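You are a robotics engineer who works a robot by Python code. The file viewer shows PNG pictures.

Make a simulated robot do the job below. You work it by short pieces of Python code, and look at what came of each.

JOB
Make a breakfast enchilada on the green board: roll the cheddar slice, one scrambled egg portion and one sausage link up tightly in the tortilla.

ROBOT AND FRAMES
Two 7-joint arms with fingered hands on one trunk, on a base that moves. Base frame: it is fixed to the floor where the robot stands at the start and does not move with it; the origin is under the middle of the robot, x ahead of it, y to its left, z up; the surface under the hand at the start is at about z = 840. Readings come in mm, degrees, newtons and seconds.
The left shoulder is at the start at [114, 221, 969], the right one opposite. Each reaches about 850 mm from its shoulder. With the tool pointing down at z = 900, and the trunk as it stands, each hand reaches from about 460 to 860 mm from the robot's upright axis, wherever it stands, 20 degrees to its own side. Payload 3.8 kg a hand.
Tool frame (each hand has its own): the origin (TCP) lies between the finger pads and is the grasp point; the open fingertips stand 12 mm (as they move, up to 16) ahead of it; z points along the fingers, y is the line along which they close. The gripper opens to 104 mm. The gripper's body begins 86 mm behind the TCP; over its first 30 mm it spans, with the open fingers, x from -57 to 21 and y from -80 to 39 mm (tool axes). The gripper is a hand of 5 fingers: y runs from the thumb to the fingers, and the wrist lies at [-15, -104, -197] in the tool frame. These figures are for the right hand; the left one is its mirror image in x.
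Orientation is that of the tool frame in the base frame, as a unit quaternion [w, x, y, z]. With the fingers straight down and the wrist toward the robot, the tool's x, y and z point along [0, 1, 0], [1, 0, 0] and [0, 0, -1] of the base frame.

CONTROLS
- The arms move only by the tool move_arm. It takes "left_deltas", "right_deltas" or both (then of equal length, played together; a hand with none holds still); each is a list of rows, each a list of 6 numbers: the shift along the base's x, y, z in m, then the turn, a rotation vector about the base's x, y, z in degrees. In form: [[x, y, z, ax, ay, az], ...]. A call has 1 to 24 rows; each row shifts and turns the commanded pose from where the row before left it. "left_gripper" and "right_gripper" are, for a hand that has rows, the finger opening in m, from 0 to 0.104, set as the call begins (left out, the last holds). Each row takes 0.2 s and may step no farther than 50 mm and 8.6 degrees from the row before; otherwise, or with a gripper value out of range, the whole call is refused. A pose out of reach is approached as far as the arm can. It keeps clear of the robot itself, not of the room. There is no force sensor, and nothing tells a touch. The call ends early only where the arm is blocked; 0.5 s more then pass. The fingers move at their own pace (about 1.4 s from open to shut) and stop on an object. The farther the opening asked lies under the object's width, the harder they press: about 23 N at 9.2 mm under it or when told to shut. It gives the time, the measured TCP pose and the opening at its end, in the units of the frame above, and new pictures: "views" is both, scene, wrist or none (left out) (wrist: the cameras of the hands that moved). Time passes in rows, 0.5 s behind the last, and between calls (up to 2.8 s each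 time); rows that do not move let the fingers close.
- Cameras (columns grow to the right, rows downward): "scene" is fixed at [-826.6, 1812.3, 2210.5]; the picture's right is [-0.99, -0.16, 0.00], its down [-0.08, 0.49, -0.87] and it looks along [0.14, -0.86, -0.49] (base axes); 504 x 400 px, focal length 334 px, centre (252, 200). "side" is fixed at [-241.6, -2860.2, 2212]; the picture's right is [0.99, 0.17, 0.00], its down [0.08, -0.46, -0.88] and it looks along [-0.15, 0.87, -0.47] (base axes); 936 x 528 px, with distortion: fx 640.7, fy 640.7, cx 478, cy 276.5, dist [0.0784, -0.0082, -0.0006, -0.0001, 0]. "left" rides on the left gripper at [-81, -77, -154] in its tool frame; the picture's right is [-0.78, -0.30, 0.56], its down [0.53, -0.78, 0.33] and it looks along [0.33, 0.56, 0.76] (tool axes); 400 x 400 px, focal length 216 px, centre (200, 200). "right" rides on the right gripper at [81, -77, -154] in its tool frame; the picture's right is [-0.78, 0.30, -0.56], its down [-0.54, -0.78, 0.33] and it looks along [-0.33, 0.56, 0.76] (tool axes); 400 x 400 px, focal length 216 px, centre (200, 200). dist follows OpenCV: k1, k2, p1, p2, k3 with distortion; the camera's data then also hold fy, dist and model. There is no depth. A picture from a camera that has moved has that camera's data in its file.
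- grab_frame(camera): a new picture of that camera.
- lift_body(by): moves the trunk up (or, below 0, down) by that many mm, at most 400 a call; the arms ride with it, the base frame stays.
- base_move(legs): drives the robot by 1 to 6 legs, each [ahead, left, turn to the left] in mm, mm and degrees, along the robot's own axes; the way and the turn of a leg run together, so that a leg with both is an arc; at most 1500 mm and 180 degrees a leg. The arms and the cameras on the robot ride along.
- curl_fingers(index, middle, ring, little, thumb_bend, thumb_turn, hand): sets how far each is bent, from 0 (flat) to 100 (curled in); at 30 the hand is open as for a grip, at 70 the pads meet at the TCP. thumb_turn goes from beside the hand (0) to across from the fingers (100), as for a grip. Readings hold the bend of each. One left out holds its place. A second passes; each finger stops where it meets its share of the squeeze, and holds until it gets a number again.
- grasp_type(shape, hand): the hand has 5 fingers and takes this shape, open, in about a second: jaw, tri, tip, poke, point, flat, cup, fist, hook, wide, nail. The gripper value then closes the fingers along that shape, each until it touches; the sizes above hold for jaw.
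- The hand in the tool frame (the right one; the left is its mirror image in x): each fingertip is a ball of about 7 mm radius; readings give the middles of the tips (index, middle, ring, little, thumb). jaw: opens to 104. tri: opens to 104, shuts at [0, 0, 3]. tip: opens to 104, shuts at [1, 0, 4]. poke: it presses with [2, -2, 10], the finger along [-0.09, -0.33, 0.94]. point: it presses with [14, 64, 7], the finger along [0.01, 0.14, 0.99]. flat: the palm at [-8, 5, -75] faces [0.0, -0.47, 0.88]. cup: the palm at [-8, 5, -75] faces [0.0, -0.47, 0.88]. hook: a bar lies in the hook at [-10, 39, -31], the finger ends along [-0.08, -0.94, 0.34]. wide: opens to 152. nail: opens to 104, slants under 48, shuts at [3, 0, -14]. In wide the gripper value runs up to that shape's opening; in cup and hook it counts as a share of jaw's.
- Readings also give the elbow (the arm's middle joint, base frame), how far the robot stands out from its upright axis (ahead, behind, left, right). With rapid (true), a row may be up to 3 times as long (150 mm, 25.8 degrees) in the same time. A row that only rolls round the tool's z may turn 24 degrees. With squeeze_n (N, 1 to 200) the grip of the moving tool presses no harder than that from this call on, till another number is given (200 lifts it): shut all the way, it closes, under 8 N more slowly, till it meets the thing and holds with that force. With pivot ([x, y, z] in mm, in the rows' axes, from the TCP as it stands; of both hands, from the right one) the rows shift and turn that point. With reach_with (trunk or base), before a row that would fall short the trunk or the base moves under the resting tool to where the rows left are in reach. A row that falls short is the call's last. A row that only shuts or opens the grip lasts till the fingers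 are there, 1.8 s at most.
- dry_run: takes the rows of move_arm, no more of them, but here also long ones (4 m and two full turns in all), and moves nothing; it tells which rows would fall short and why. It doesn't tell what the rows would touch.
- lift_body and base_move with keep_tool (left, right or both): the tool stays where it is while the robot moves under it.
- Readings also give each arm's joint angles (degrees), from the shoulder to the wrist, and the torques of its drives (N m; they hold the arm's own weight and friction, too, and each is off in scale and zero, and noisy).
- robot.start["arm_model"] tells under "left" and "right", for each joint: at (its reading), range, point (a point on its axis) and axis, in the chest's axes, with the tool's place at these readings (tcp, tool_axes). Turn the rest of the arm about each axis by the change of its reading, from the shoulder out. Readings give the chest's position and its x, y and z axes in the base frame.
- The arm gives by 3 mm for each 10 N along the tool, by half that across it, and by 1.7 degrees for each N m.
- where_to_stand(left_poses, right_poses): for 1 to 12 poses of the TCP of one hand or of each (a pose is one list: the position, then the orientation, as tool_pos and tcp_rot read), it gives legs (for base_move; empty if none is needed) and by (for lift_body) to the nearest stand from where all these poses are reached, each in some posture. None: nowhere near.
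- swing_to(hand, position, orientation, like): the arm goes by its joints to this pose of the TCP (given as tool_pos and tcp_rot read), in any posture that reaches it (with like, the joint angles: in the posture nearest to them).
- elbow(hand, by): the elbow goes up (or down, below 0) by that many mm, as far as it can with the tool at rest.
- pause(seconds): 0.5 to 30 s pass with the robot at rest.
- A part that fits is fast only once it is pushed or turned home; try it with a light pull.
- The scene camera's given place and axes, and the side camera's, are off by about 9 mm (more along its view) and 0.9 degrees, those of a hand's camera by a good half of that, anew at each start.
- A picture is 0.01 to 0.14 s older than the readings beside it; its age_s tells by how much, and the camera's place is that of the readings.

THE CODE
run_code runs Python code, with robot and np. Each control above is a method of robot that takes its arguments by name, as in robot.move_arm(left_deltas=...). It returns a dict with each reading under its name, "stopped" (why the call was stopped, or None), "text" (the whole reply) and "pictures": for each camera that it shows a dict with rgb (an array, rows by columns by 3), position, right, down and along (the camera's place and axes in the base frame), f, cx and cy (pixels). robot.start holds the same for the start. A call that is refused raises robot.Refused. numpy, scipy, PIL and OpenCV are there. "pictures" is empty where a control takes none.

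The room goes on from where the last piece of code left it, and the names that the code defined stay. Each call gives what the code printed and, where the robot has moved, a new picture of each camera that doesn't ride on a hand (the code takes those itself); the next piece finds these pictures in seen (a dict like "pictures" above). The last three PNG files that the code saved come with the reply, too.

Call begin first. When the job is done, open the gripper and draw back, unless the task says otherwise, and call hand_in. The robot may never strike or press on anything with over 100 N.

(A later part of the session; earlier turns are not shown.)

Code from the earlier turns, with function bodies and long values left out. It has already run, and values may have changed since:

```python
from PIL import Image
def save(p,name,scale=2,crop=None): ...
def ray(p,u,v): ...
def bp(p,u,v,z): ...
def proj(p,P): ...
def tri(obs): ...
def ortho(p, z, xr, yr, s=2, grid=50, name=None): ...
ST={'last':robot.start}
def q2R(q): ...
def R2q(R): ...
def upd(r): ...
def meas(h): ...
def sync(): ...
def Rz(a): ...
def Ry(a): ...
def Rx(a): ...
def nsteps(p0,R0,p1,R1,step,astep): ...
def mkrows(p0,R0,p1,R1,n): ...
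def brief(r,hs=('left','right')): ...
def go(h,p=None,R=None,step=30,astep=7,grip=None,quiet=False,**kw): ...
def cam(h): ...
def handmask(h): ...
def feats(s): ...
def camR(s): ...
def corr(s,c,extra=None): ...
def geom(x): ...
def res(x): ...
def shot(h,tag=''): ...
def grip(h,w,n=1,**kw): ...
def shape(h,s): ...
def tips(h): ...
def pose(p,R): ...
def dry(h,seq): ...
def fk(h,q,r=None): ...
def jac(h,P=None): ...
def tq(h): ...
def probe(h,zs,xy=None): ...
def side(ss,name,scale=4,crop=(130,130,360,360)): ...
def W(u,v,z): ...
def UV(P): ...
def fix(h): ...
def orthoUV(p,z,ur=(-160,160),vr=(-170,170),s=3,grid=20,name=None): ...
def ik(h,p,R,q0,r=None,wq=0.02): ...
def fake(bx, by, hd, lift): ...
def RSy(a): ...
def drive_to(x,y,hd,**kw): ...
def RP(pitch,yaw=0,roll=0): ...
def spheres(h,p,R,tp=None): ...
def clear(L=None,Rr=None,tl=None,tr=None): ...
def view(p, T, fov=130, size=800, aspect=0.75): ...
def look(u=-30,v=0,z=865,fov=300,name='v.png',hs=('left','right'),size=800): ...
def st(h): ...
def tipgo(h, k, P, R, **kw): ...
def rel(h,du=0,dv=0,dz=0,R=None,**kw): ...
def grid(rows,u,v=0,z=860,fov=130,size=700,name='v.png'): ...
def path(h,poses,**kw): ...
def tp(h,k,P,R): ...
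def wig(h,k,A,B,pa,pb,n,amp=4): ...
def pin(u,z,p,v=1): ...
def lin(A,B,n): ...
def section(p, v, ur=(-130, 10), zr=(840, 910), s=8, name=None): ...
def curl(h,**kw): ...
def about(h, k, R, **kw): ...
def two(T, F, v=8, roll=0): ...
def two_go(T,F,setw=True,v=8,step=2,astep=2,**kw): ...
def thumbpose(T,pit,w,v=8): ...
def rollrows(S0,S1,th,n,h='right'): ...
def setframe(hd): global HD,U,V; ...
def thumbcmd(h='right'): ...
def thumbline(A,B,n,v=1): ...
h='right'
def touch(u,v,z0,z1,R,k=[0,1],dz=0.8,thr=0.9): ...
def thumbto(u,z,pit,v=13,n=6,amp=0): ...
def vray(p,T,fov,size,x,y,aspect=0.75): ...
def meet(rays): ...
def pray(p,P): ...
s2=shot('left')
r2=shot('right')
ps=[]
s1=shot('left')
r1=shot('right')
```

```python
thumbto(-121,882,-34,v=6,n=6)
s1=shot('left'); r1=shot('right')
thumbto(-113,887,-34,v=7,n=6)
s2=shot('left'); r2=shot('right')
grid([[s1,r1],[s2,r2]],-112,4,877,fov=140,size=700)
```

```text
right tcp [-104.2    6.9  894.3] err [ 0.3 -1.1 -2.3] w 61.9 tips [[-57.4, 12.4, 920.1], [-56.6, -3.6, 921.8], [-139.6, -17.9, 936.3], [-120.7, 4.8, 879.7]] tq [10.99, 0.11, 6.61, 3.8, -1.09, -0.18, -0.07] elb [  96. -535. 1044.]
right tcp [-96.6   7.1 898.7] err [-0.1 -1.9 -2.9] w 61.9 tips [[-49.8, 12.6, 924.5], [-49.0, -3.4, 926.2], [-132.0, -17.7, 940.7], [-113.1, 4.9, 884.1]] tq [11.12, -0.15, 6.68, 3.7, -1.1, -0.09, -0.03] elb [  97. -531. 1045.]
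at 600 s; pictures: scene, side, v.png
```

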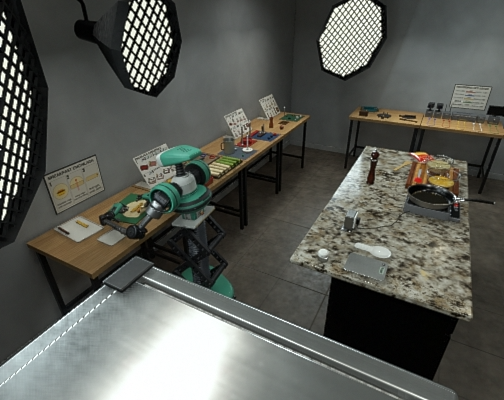

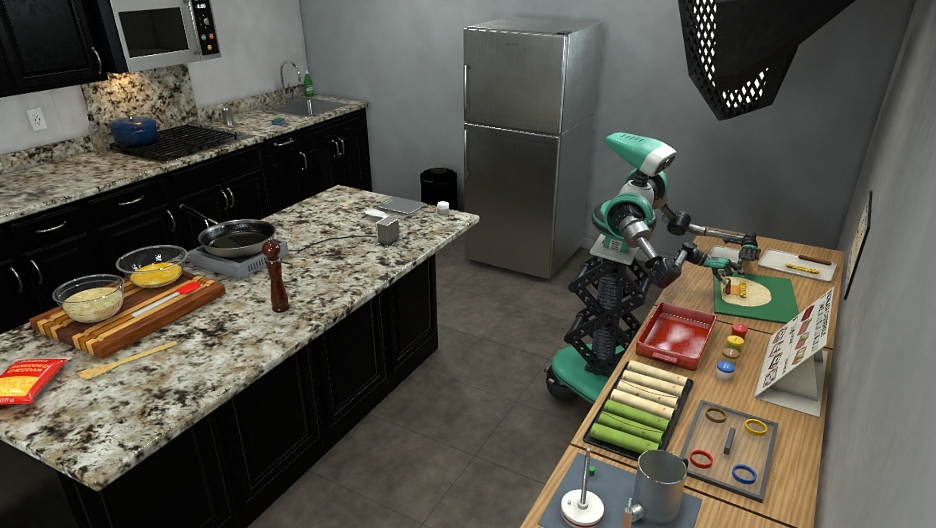

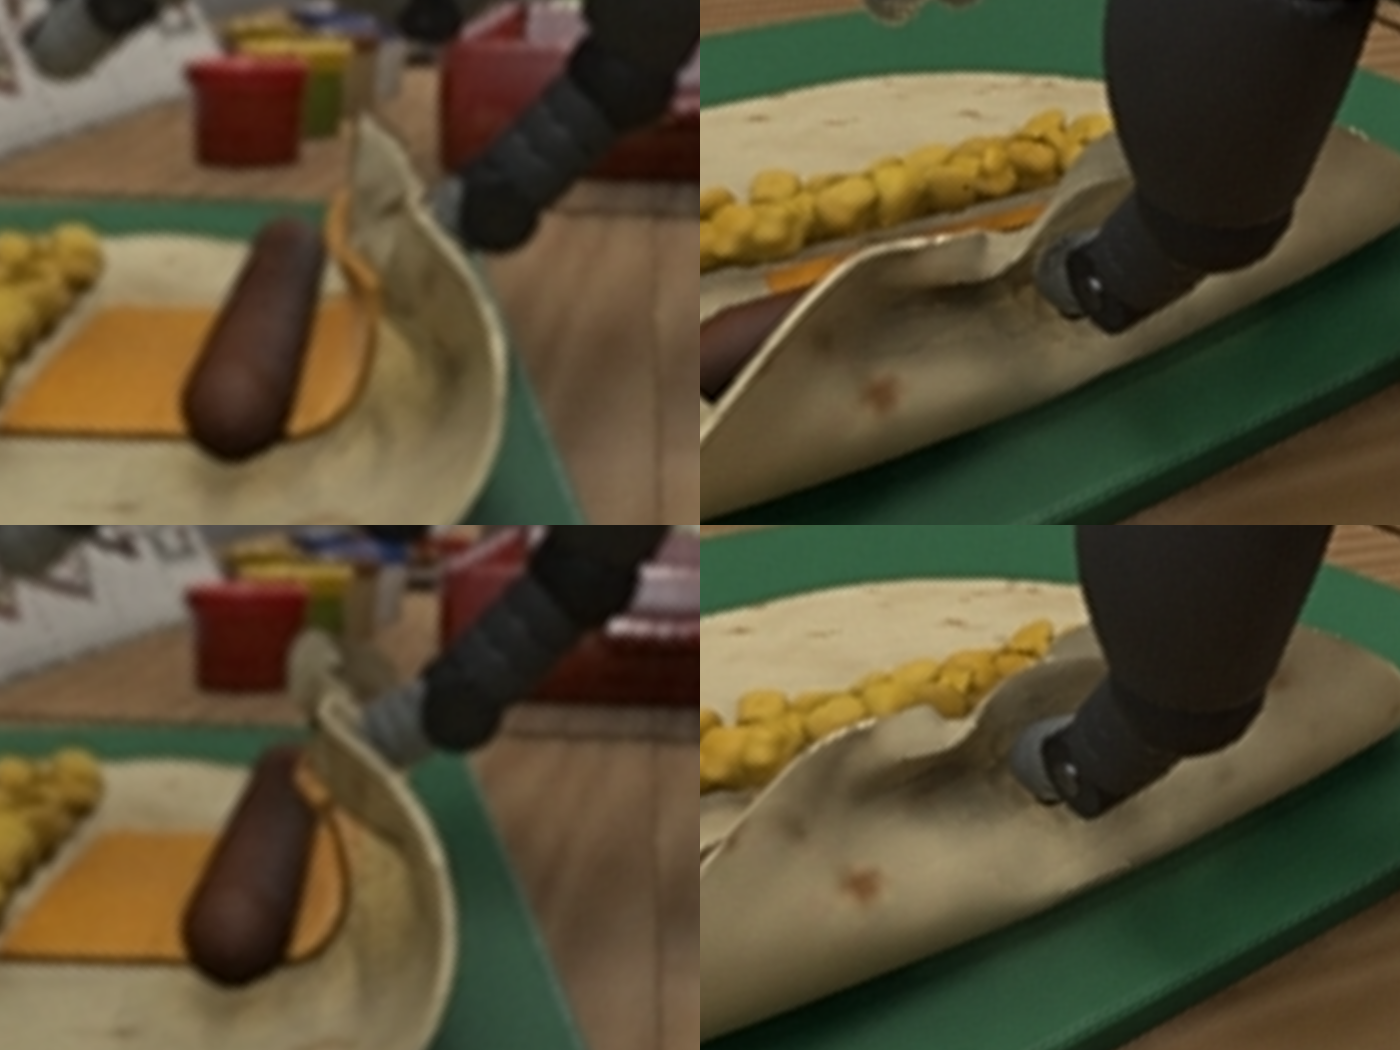

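```python
fix(h)
thumbto(-108,885.5,-34,v=-3,n=6)
s1=shot('left'); r1=shot('right')
thumbto(-97,887,-32,v=-5,n=6)
s2=shot('left'); r2=shot('right')
grid([[s1,r1],[s2,r2]],-100,4,875,fov=170,size=700)
```

```text
right tcp [-9.060e+01 -7.000e-01  9.015e+02] err [0.9 0.3 1.4] w 61.9 tips [[-43.7, 4.5, 927.2], [-42.9, -11.5, 928.7], [-125.8, -25.9, 943.4], [-107.1, -2.7, 887.0]] tq [10.19, 0.98, 6.36, 3.66, -1.2, -0.04, 0.04] elb [  93. -538. 1050.]
right tcp [-79.8  -2.5 902.3] err [0.3 0.5 1.3] w 61.1 tips [[-32.1, 2.5, 926.6], [-31.3, -13.6, 927.9], [-113.7, -27.9, 945.1], [-96.8, -4.3, 888.3]] tq [11.06, 1.21, 6.82, 3.02, -0.9, -0.12, -0.03] elb [  97. -538. 1056.]
at 604 s; pictures: scene, side, v.png
```

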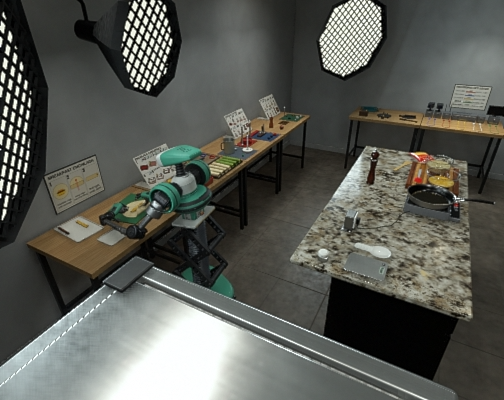

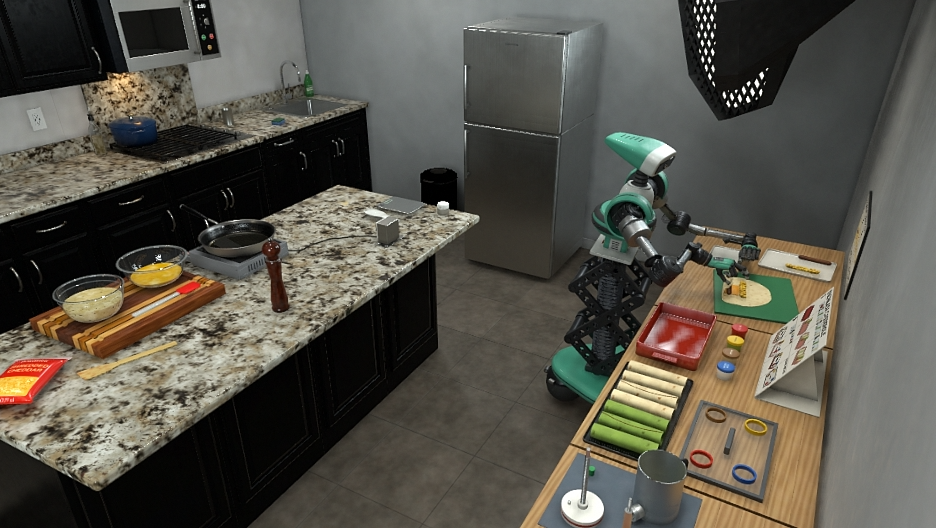

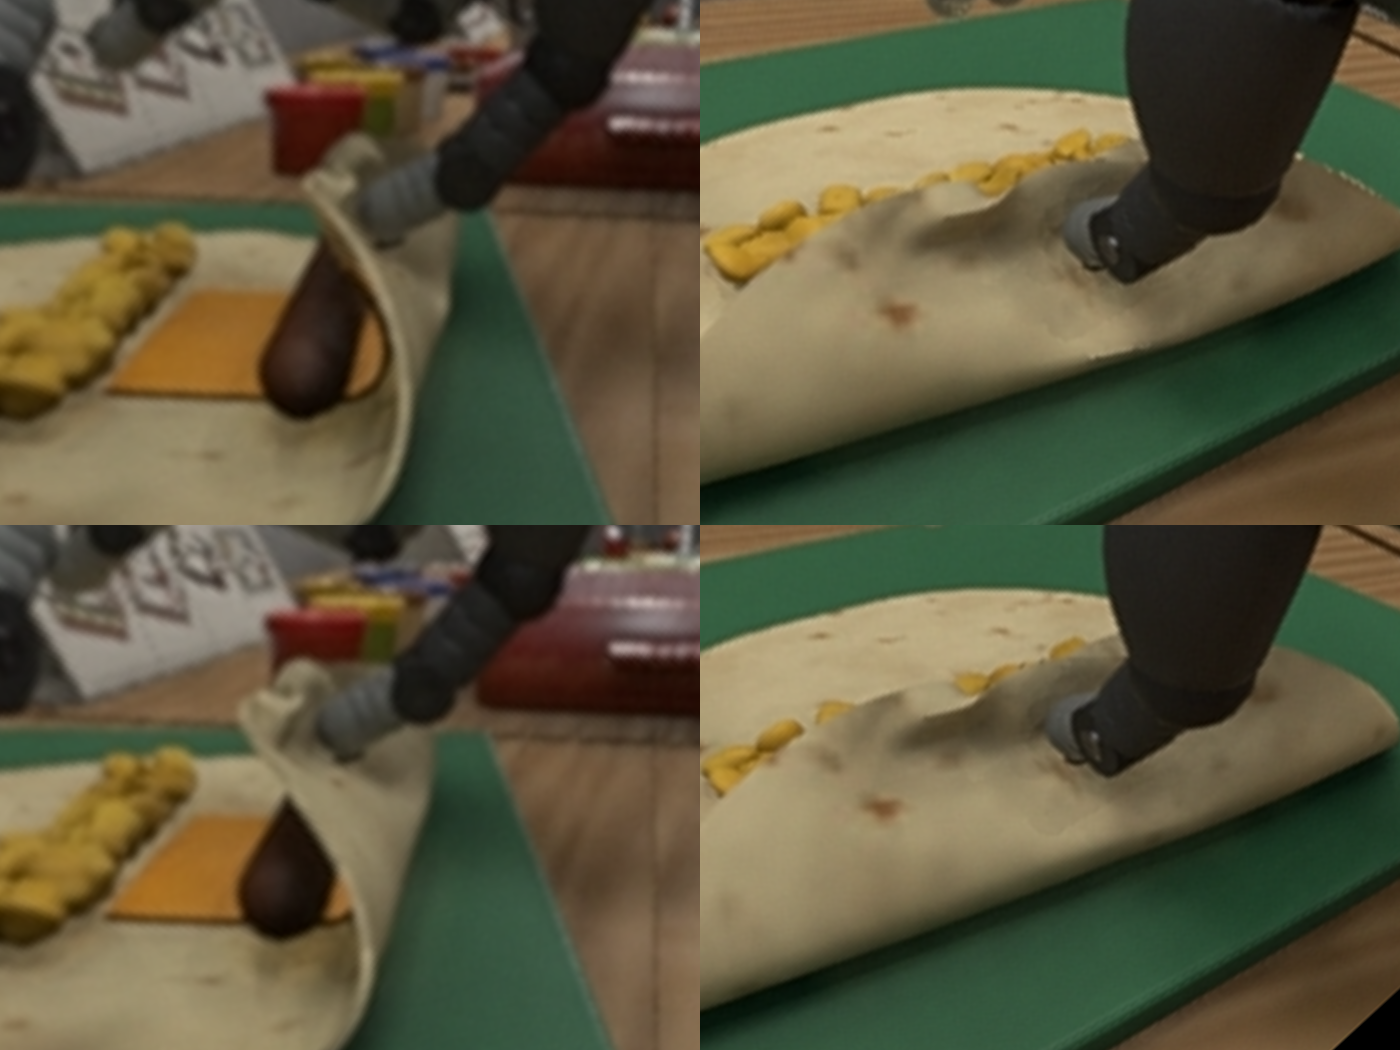

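```python
def onv(ray,v):
    o,d=ray; O=UV(o); D=UV(o+d)-O; return np.round(O+D*(v-O[1])/D[1],1)
def onz(ray,z):
    o,d=ray; O=UV(o); D=UV(o+d)-O; return np.round(O+D*(z-O[2])/D[2],1)
T=W(-100,4,875)
ry=vray(r2,T,170,700,885-700,808-525)
for z in (876,880,884): print('spot',onz(ry,z))
print('pucker',meet([vray(r2,T,170,700,945-700,683-525),vray(s2,T,170,700,245,705-525)]))
fix('left'); go('left',W(-60,160,930),RP(-40,-90),quiet=True)
shape('left','point'); st('left'); print(ST['last']['left_fingertips'])
for pit in (-20,-28,-35):
    L=tp('left',0,W(-106,45,888),RP(pit,-90))
    print(pit,clear(L,None), [clear(L,pin(-95,zz,pp,0)) for zz,pp in((900,-28),(870,-28),(880,0))], np.round(ik('left',*L,np.array(ST['last']['left_joint angles']))[0]))
sl=shot('left'); sr=shot('right'); grid([[sl,sr]],-100,20,875,fov=190,size=800)
```

```text
spot [-89.1  42.  876. ]
spot [-94.2  43.3 880. ]
spot [-99.2  44.6 884. ]
pucker (array([-77.6,  20. , 897.4]), [0.1, 0.1])
left tcp [-61.  159.9 930.2] err [-1.  -0.1  0.2] w 0.0 tips [[-74.6, 111.2, 971.0], [-52.1, 201.4, 967.0], [-36.7, 205.3, 969.0], [-79.3, 151.8, 970.8]] tq [12.12, 3.43, 5.53, 4.45, 1.12, 0.14, 0.13] elb [231. 234. 984.]
[[-13.7, 63.5, 0.0], [9.0, -8.2, -54.9], [24.4, -9.9, -58.9], [36.7, -10.4, -62.2], [-18.3, 32.2, -25.9]]
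-20 (29, 0, 33, 878, 876) [(27, 0, 32, 878, 879), (32, 0, 33, 878, 849), (28, 0, 32, 878, 869)] [ 39.  35. -38.  92.  94. -68. -61.]
-28 (29, 0, 33, 866, 876) [(27, 0, 32, 866, 879), (32, 0, 33, 866, 849), (28, 0, 32, 866, 869)] [ 35.  33. -35.  89. 102. -66. -70.]
-35 (29, 0, 33, 852, 876) [(27, 0, 32, 852, 879), (32, 0, 33, 852, 849), (28, 0, 32, 852, 869)] [ 32.  31. -32.  85. 108. -66. -78.]
at 606 s; pictures: scene, side, v.png
```

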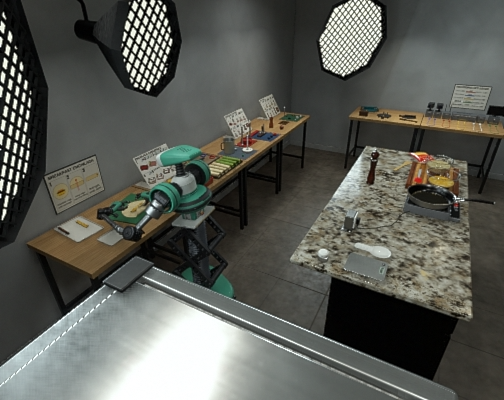

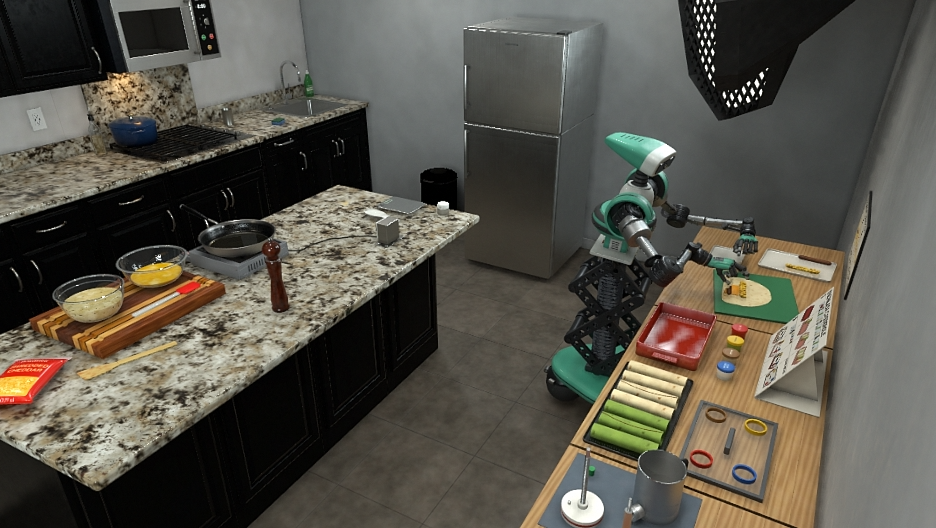

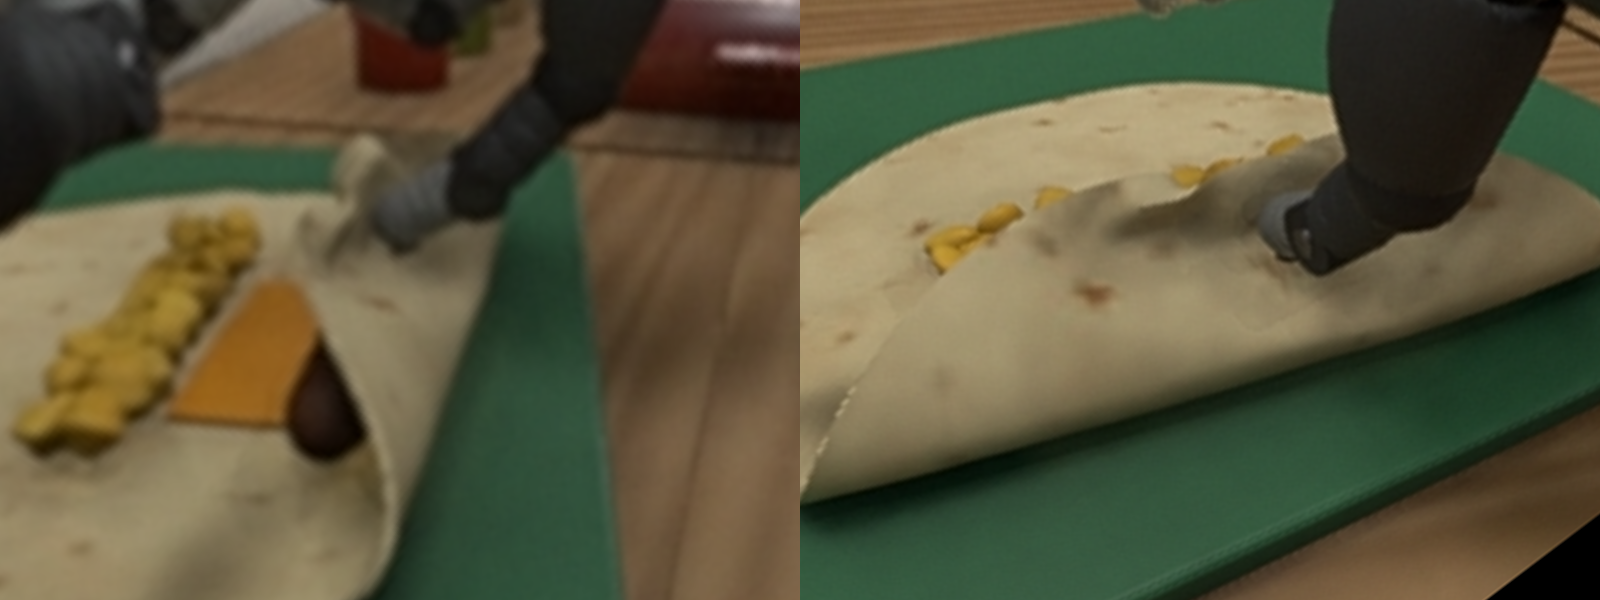

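```python
T=W(-100,20,875)
print(meet([vray(sl,T,190,800,378,303),vray(sr,T,190,800,1093-800,293)]))
fix('left')
RL=RP(-22,-90)
tipgo('left',0,W(-112,60,925),RL,step=15,astep=4,quiet=True); st('left'); fix('left')
tipgo('left',0,W(-108,44,900),RL,step=6,quiet=True); st('left'); print(clear())
sl=shot('left'); sr=shot('right'); grid([[sl,sr]],-100,20,880,fov=150,size=800)
```

```text
(array([-99.1,  45.4, 884.4]), [0.1, 0.1])
left tcp [-98.5 119.9 900.8] err [-0.2  1.  -0.4] w 0.0 tips [[-113.0, 62.1, 924.6], [-89.7, 147.6, 951.0], [-75.1, 151.4, 954.8], [-117.2, 101.5, 937.3]] tq [11.82, 2.23, 6.45, 3.82, 1.0, 0.35, 0.11] elb [232. 241. 990.]
left tcp [-93.1 103.4 875.6] err [ 0.7  1.5 -0.8] w 0.0 tips [[-107.3, 45.5, 899.3], [-83.6, 130.9, 925.8], [-68.9, 134.7, 929.4], [-111.4, 84.9, 912.3]] tq [11.53, 1.88, 6.01, 4.44, 0.87, 0.45, 0.13] elb [236. 225. 983.]
(27, 0, 33, 890, 876)
at 609 s; pictures: scene, side, v.png
```

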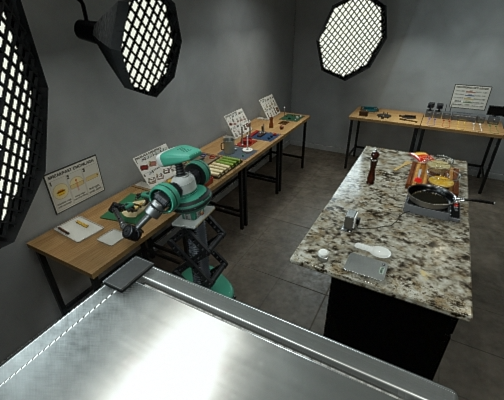

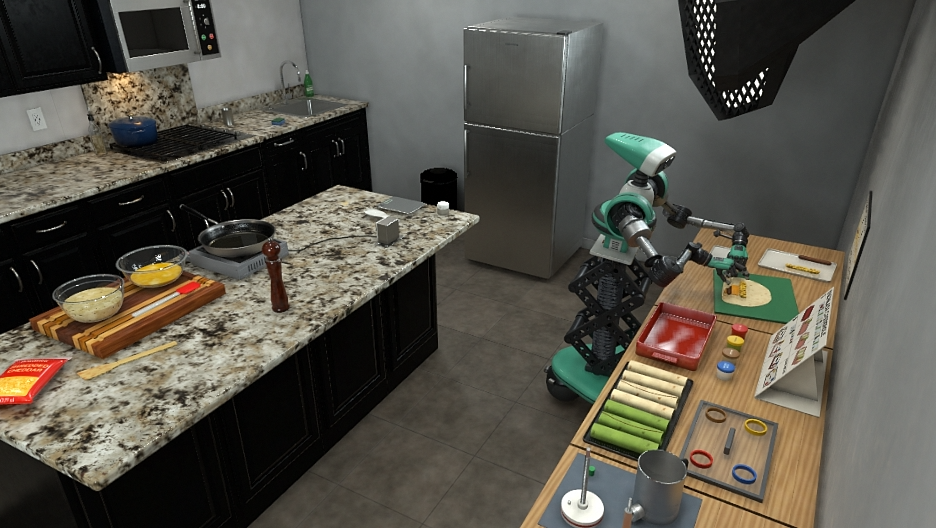

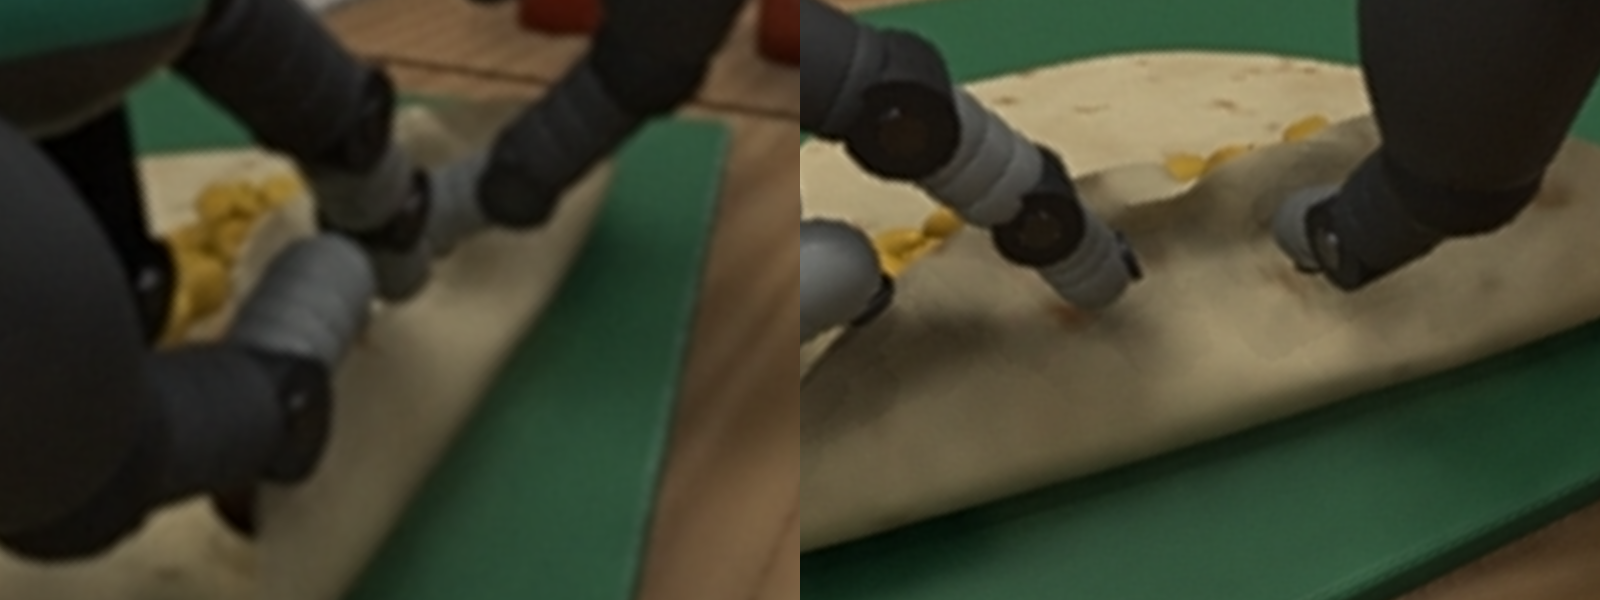

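```python
fix('left')
tipgo('left',0,W(-105,39,886.5),RL,step=2,quiet=True); st('left')
s1=shot('left'); r1=shot('right')
thumbto(-104,896,-32,v=-4,n=5)
s2=shot('left'); r2=shot('right')
grid([[s1,r1],[s2,r2]],-100,10,880,fov=170,size=700)
```

```text
left tcp [-90.2  96.1 862.4] err [ 0.6 -0.9 -0.5] w 0.0 tips [[-104.1, 38.2, 886.4], [-81.3, 123.9, 912.5], [-66.7, 127.9, 916.2], [-108.6, 77.6, 899.0]] tq [11.78, 1.19, 5.71, 4.31, 0.89, 0.36, 0.13] elb [232. 221. 978.]
right tcp [-86.7  -1.3 909.6] err [ 0.4  0.7 -0.4] w 61.5 tips [[-38.9, 3.7, 933.9], [-38.1, -12.3, 935.2], [-120.6, -26.7, 952.4], [-103.6, -3.1, 895.6]] tq [10.34, 0.58, 6.84, 3.51, -1.18, -0.19, -0.03] elb [  97. -543. 1055.]
at 612 s; pictures: scene, side, v.png
```

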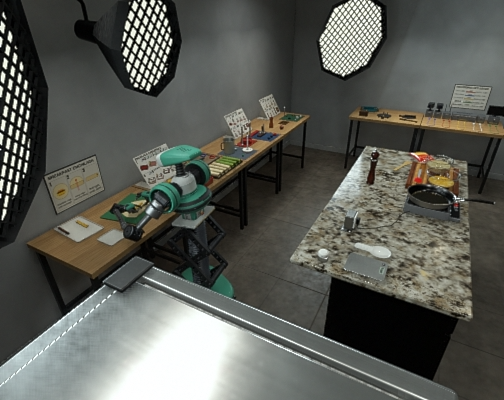

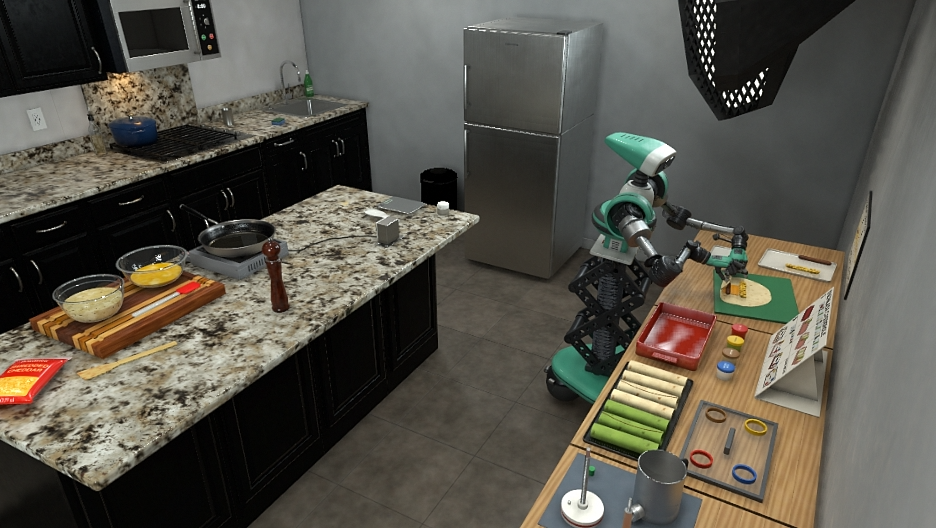

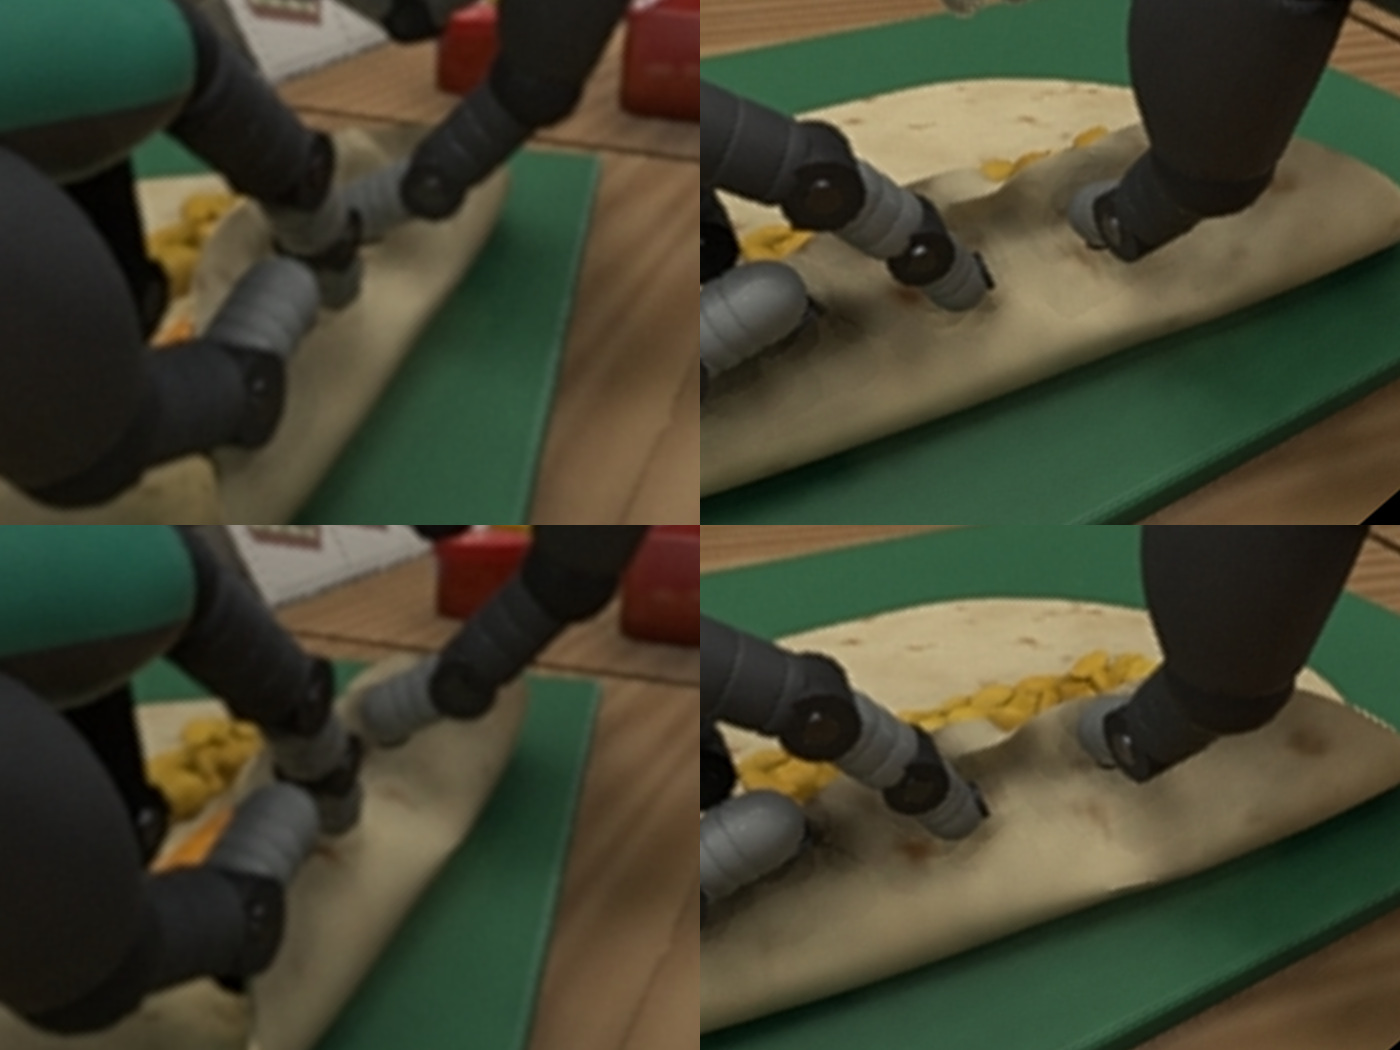

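```python
fix(h)
rel(h,du=-12,dz=10,step=4,quiet=True)
grip(h,44,3,squeeze_n=4); st(h)
R=RP(-25)
print(clear(None,tp(h,[0,1],W(-106,2,922),R)),clear(None,tp(h,[0,1],W(-104,2,892),R)))
tipgo(h,[0,1],W(-106,2,925),R,step=8,astep=2,quiet=True); fix(h); st(h)
s1=shot('left'); r1=shot('right')
tipgo(h,[0,1],W(-108,2,897),R,step=4,quiet=True); st(h)
s2=shot('left'); r2=shot('right')
grid([[s1,r1],[s2,r2]],-100,10,880,fov=170,size=700)
```

```text
right tcp [-9.740e+01 -7.000e-01  9.212e+02] err [1.3 0.6 1.6] w 43.5 tips [[-70.9, 8.1, 933.3], [-71.1, -9.8, 933.0], [-131.2, -26.2, 964.0], [-121.3, -0.7, 902.6]] tq [10.6, 0.84, 6.5, 3.43, -1.08, -0.07, -0.01] elb [  96. -541. 1056.]
(21, 1, 0, 876, 887) (9, 0, 0, 876, 857)
right tcp [-1.325e+02  8.000e-01  9.179e+02] err [0. 0. 0.] w 43.9 tips [[-104.8, 9.7, 926.6], [-104.3, -7.8, 926.1], [-160.9, -24.1, 964.8], [-158.4, 0.6, 902.3]] tq [10.58, -0.01, 6.28, 3.51, -1.1, -0.13, -0.01] elb [  92. -540. 1056.]
right tcp [-136.1    2.8  888.7] err [-0.2  0.8  0.1] w 43.9 tips [[-108.4, 11.6, 897.4], [-107.9, -5.9, 896.8], [-164.5, -22.3, 935.5], [-162.1, 2.7, 873.2]] tq [9.59, 1.08, 6.07, 3.76, -1.01, 0.05, -0.03] elb [  89. -540. 1047.]
at 619 s; pictures: scene, side, v.png
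```

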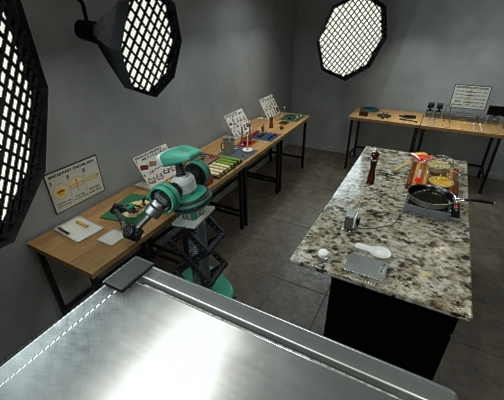

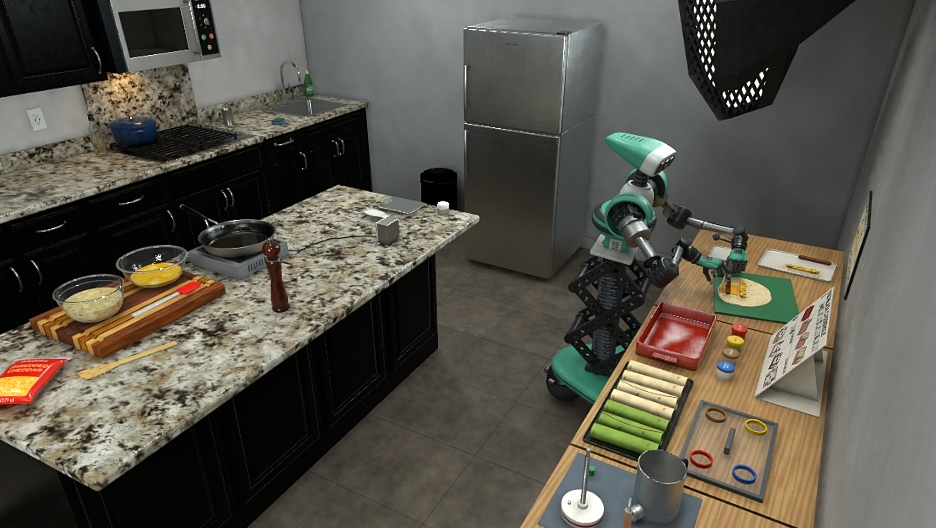

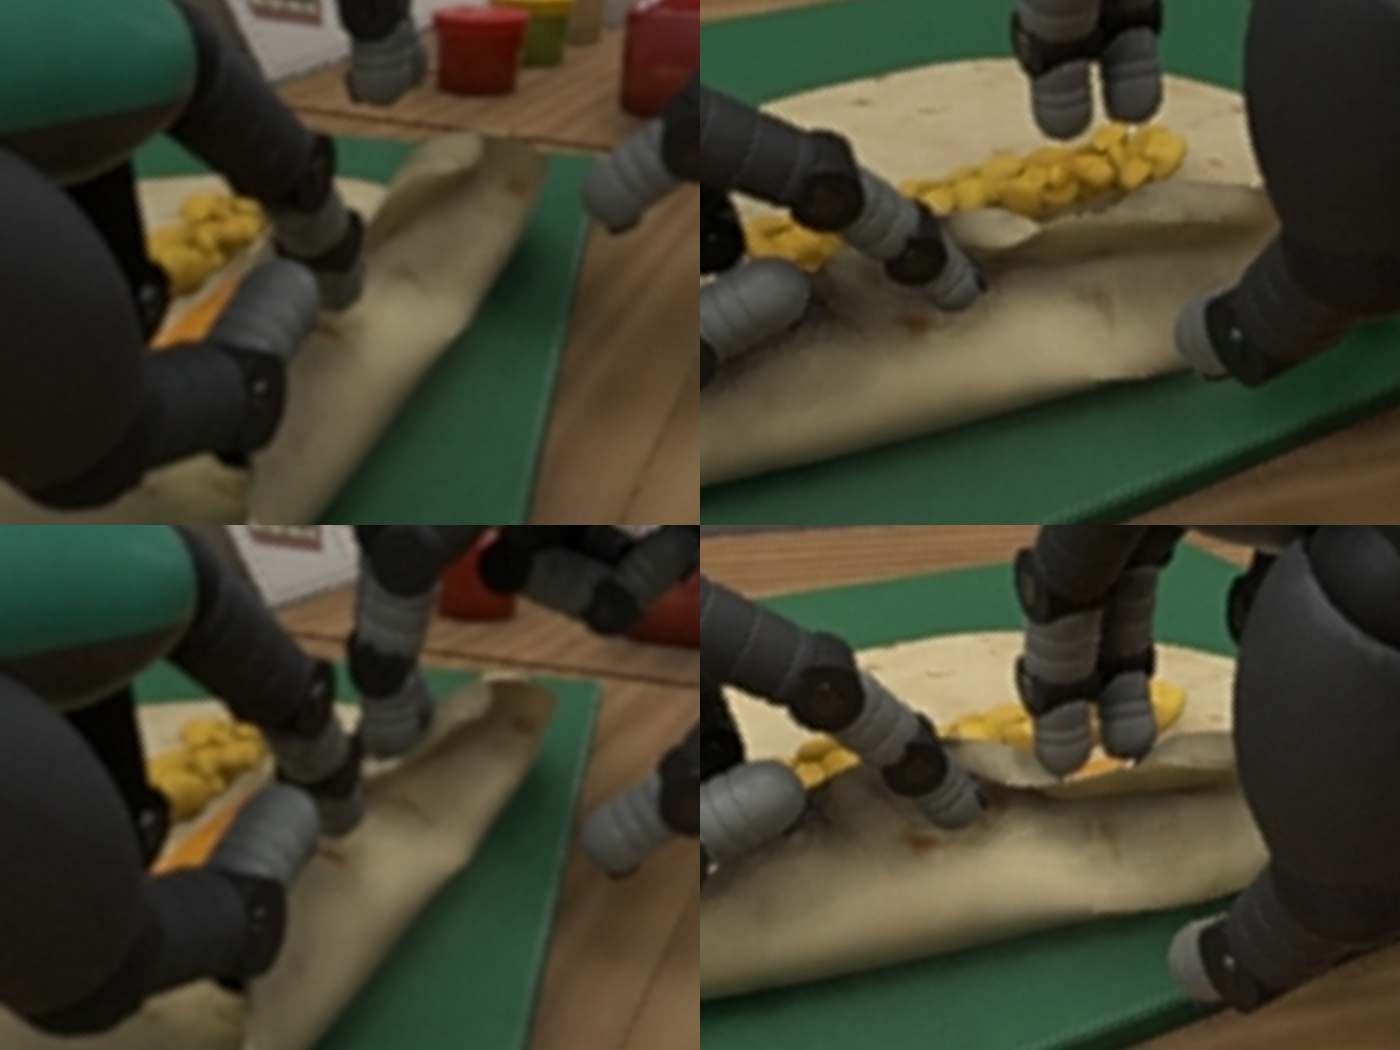

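```python
tipgo(h,[0,1],W(-110,2,912),R,step=4,quiet=True)
tipgo(h,[0,1],W(-124,2,910),R,step=4,quiet=True); st(h)
s1=shot('left'); r1=shot('right')
tipgo(h,[0,1],W(-123,2,888),R,step=4,quiet=True); st(h)
s2=shot('left'); r2=shot('right')
grid([[s1,r1],[s2,r2]],-105,10,880,fov=170,size=700)
```

```text
right tcp [-153.6    2.   901.4] err [-1.6  0.1 -0.2] w 43.9 tips [[-125.9, 10.8, 910.1], [-125.4, -6.7, 909.5], [-182.0, -23.0, 948.2], [-179.6, 1.9, 885.9]] tq [9.42, 1.06, 5.71, 4.06, -1.09, 0.04, 0.01] elb [  84. -543. 1051.]
right tcp [-151.7    3.9  879.2] err [-0.8  2.  -0.4] w 43.9 tips [[-124.0, 12.7, 887.9], [-123.5, -4.8, 887.2], [-180.1, -21.2, 926.0], [-177.7, 3.8, 863.7]] tq [8.98, 0.39, 5.93, 4.09, -1.06, -0.14, 0.0] elb [  84. -542. 1042.]
at 623 s; pictures: scene, side, v.png
```

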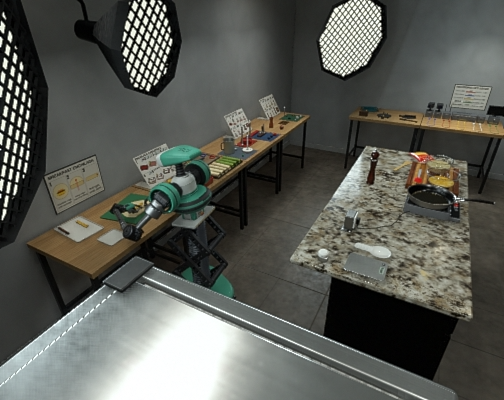

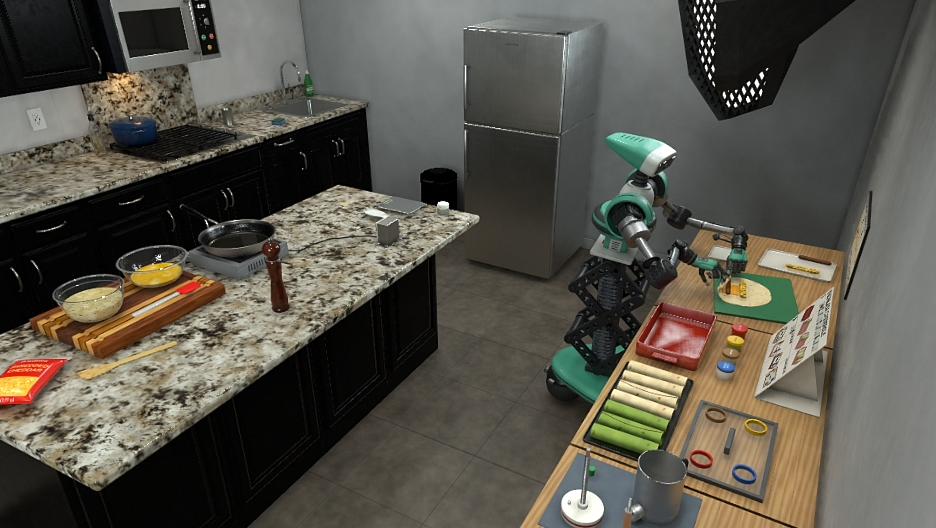

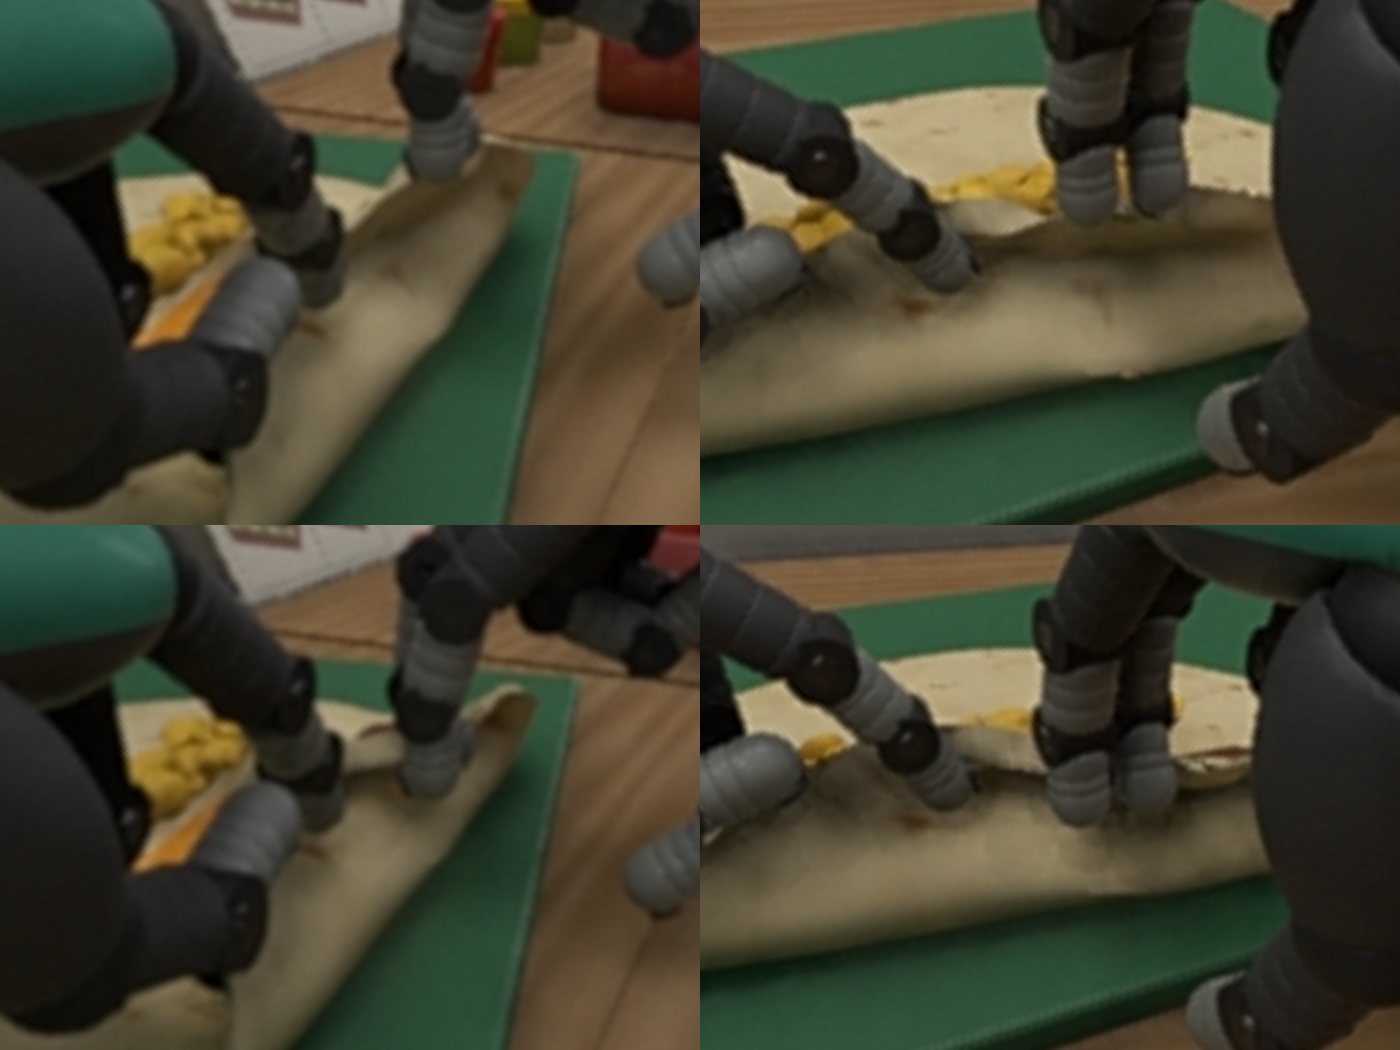

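```python
tipgo(h,[0,1],W(-126,2,900),R,step=3,quiet=True)
s1=shot('left'); r1=shot('right')
tipgo(h,[0,1],W(-128,2,916),R,step=4,quiet=True)
tipgo(h,[0,1],W(-146,2,914),R,step=4,quiet=True); st(h)
s2=shot('left'); r2=shot('right')
grid([[s1,r1],[s2,r2]],-110,0,880,fov=170,size=700)
```

```text
right tcp [-172.2    2.3  905.2] err [ 1.8  0.3 -0.4] w 43.9 tips [[-144.5, 11.0, 913.9], [-144.0, -6.5, 913.3], [-200.7, -22.8, 951.9], [-198.2, 2.3, 889.7]] tq [8.56, 0.44, 5.42, 4.24, -0.98, -0.12, 0.07] elb [  84. -543. 1046.]
at 627 s; pictures: scene, side, v.png
```

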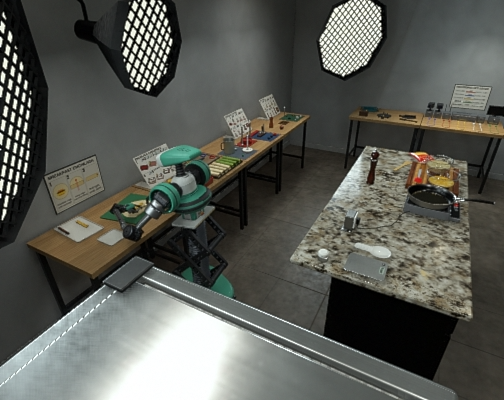

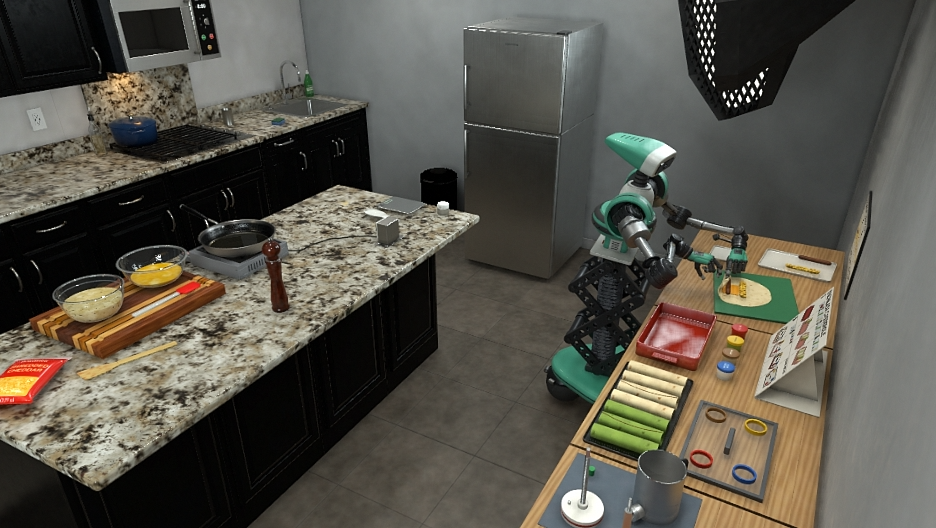

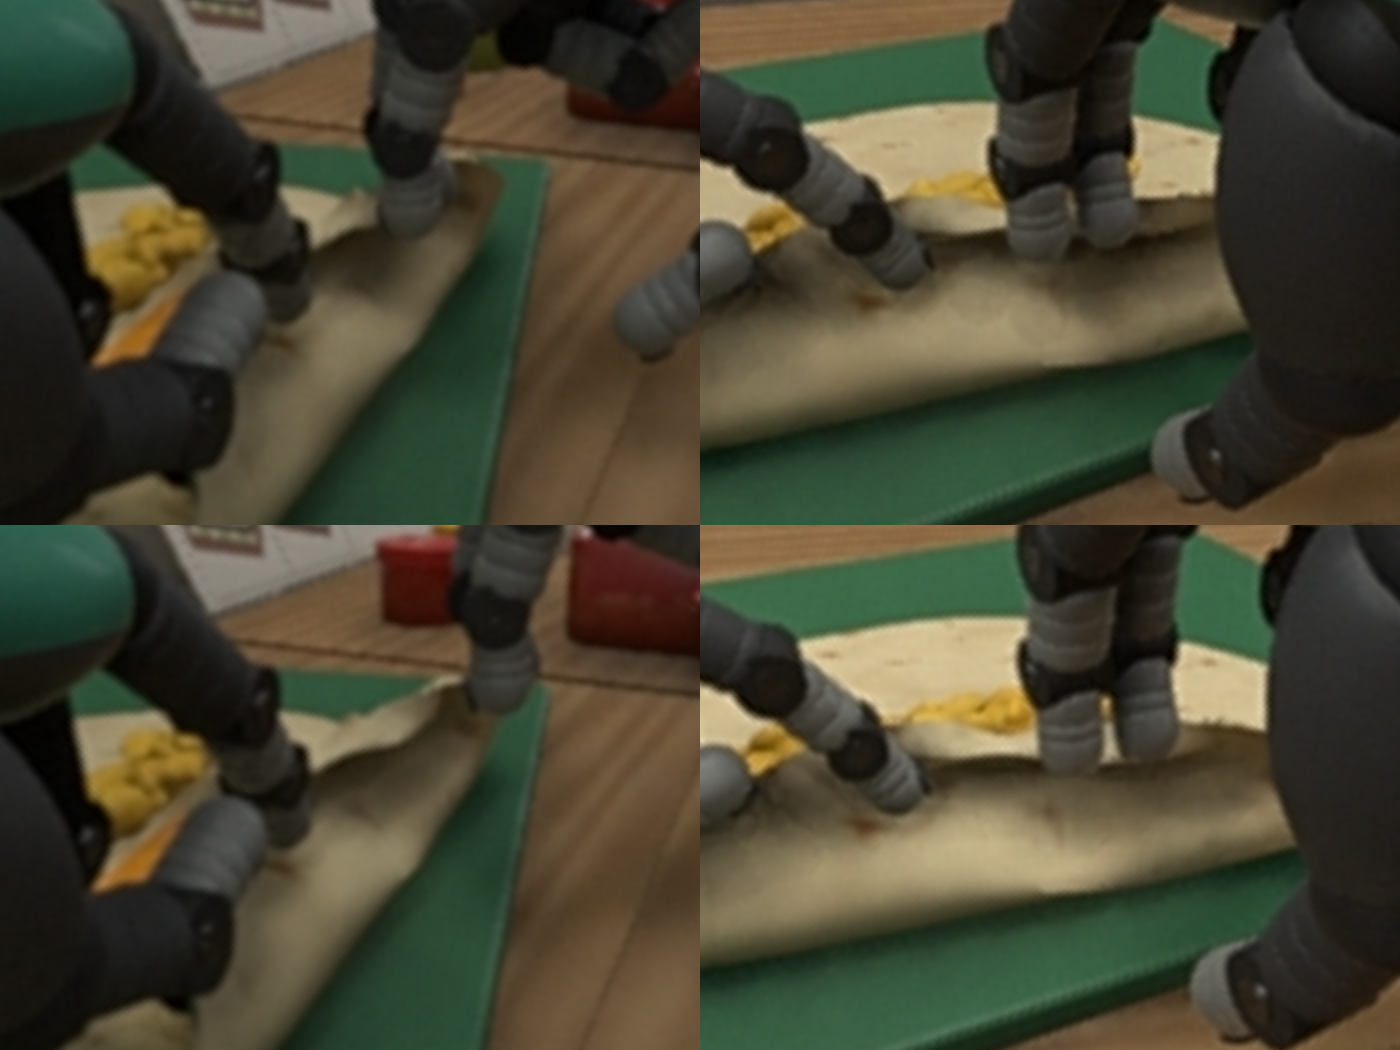

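```python
T=W(-110,0,880)
Image.fromarray(np.hstack([view(s2,W(-112,0,885),90,800),view(r2,W(-112,0,885),90,800)])).save('v.png')
print('spot',meet([vray(s2,T,170,700,283,868-525),vray(r2,T,170,700,865-700,828-525)]))
print('kink',meet([vray(s2,T,170,700,415,875-525),vray(r2,T,170,700,1075-700,888-525)]))
for v in (-4,0,4): print(onv(vray(r2,T,170,700,1048-700,808-525),v))
```

```text
spot (array([-109.7,   45.7,  879.7]), [0.2, 0.2])
kink (array([-1.264e+02,  5.000e-01,  8.599e+02]), [1.0, 1.0])
[-99.1  -4.  867.1]
[-108.7    0.   873.5]
[-118.3    4.   879.8]
at 627 s; pictures: v.png
```

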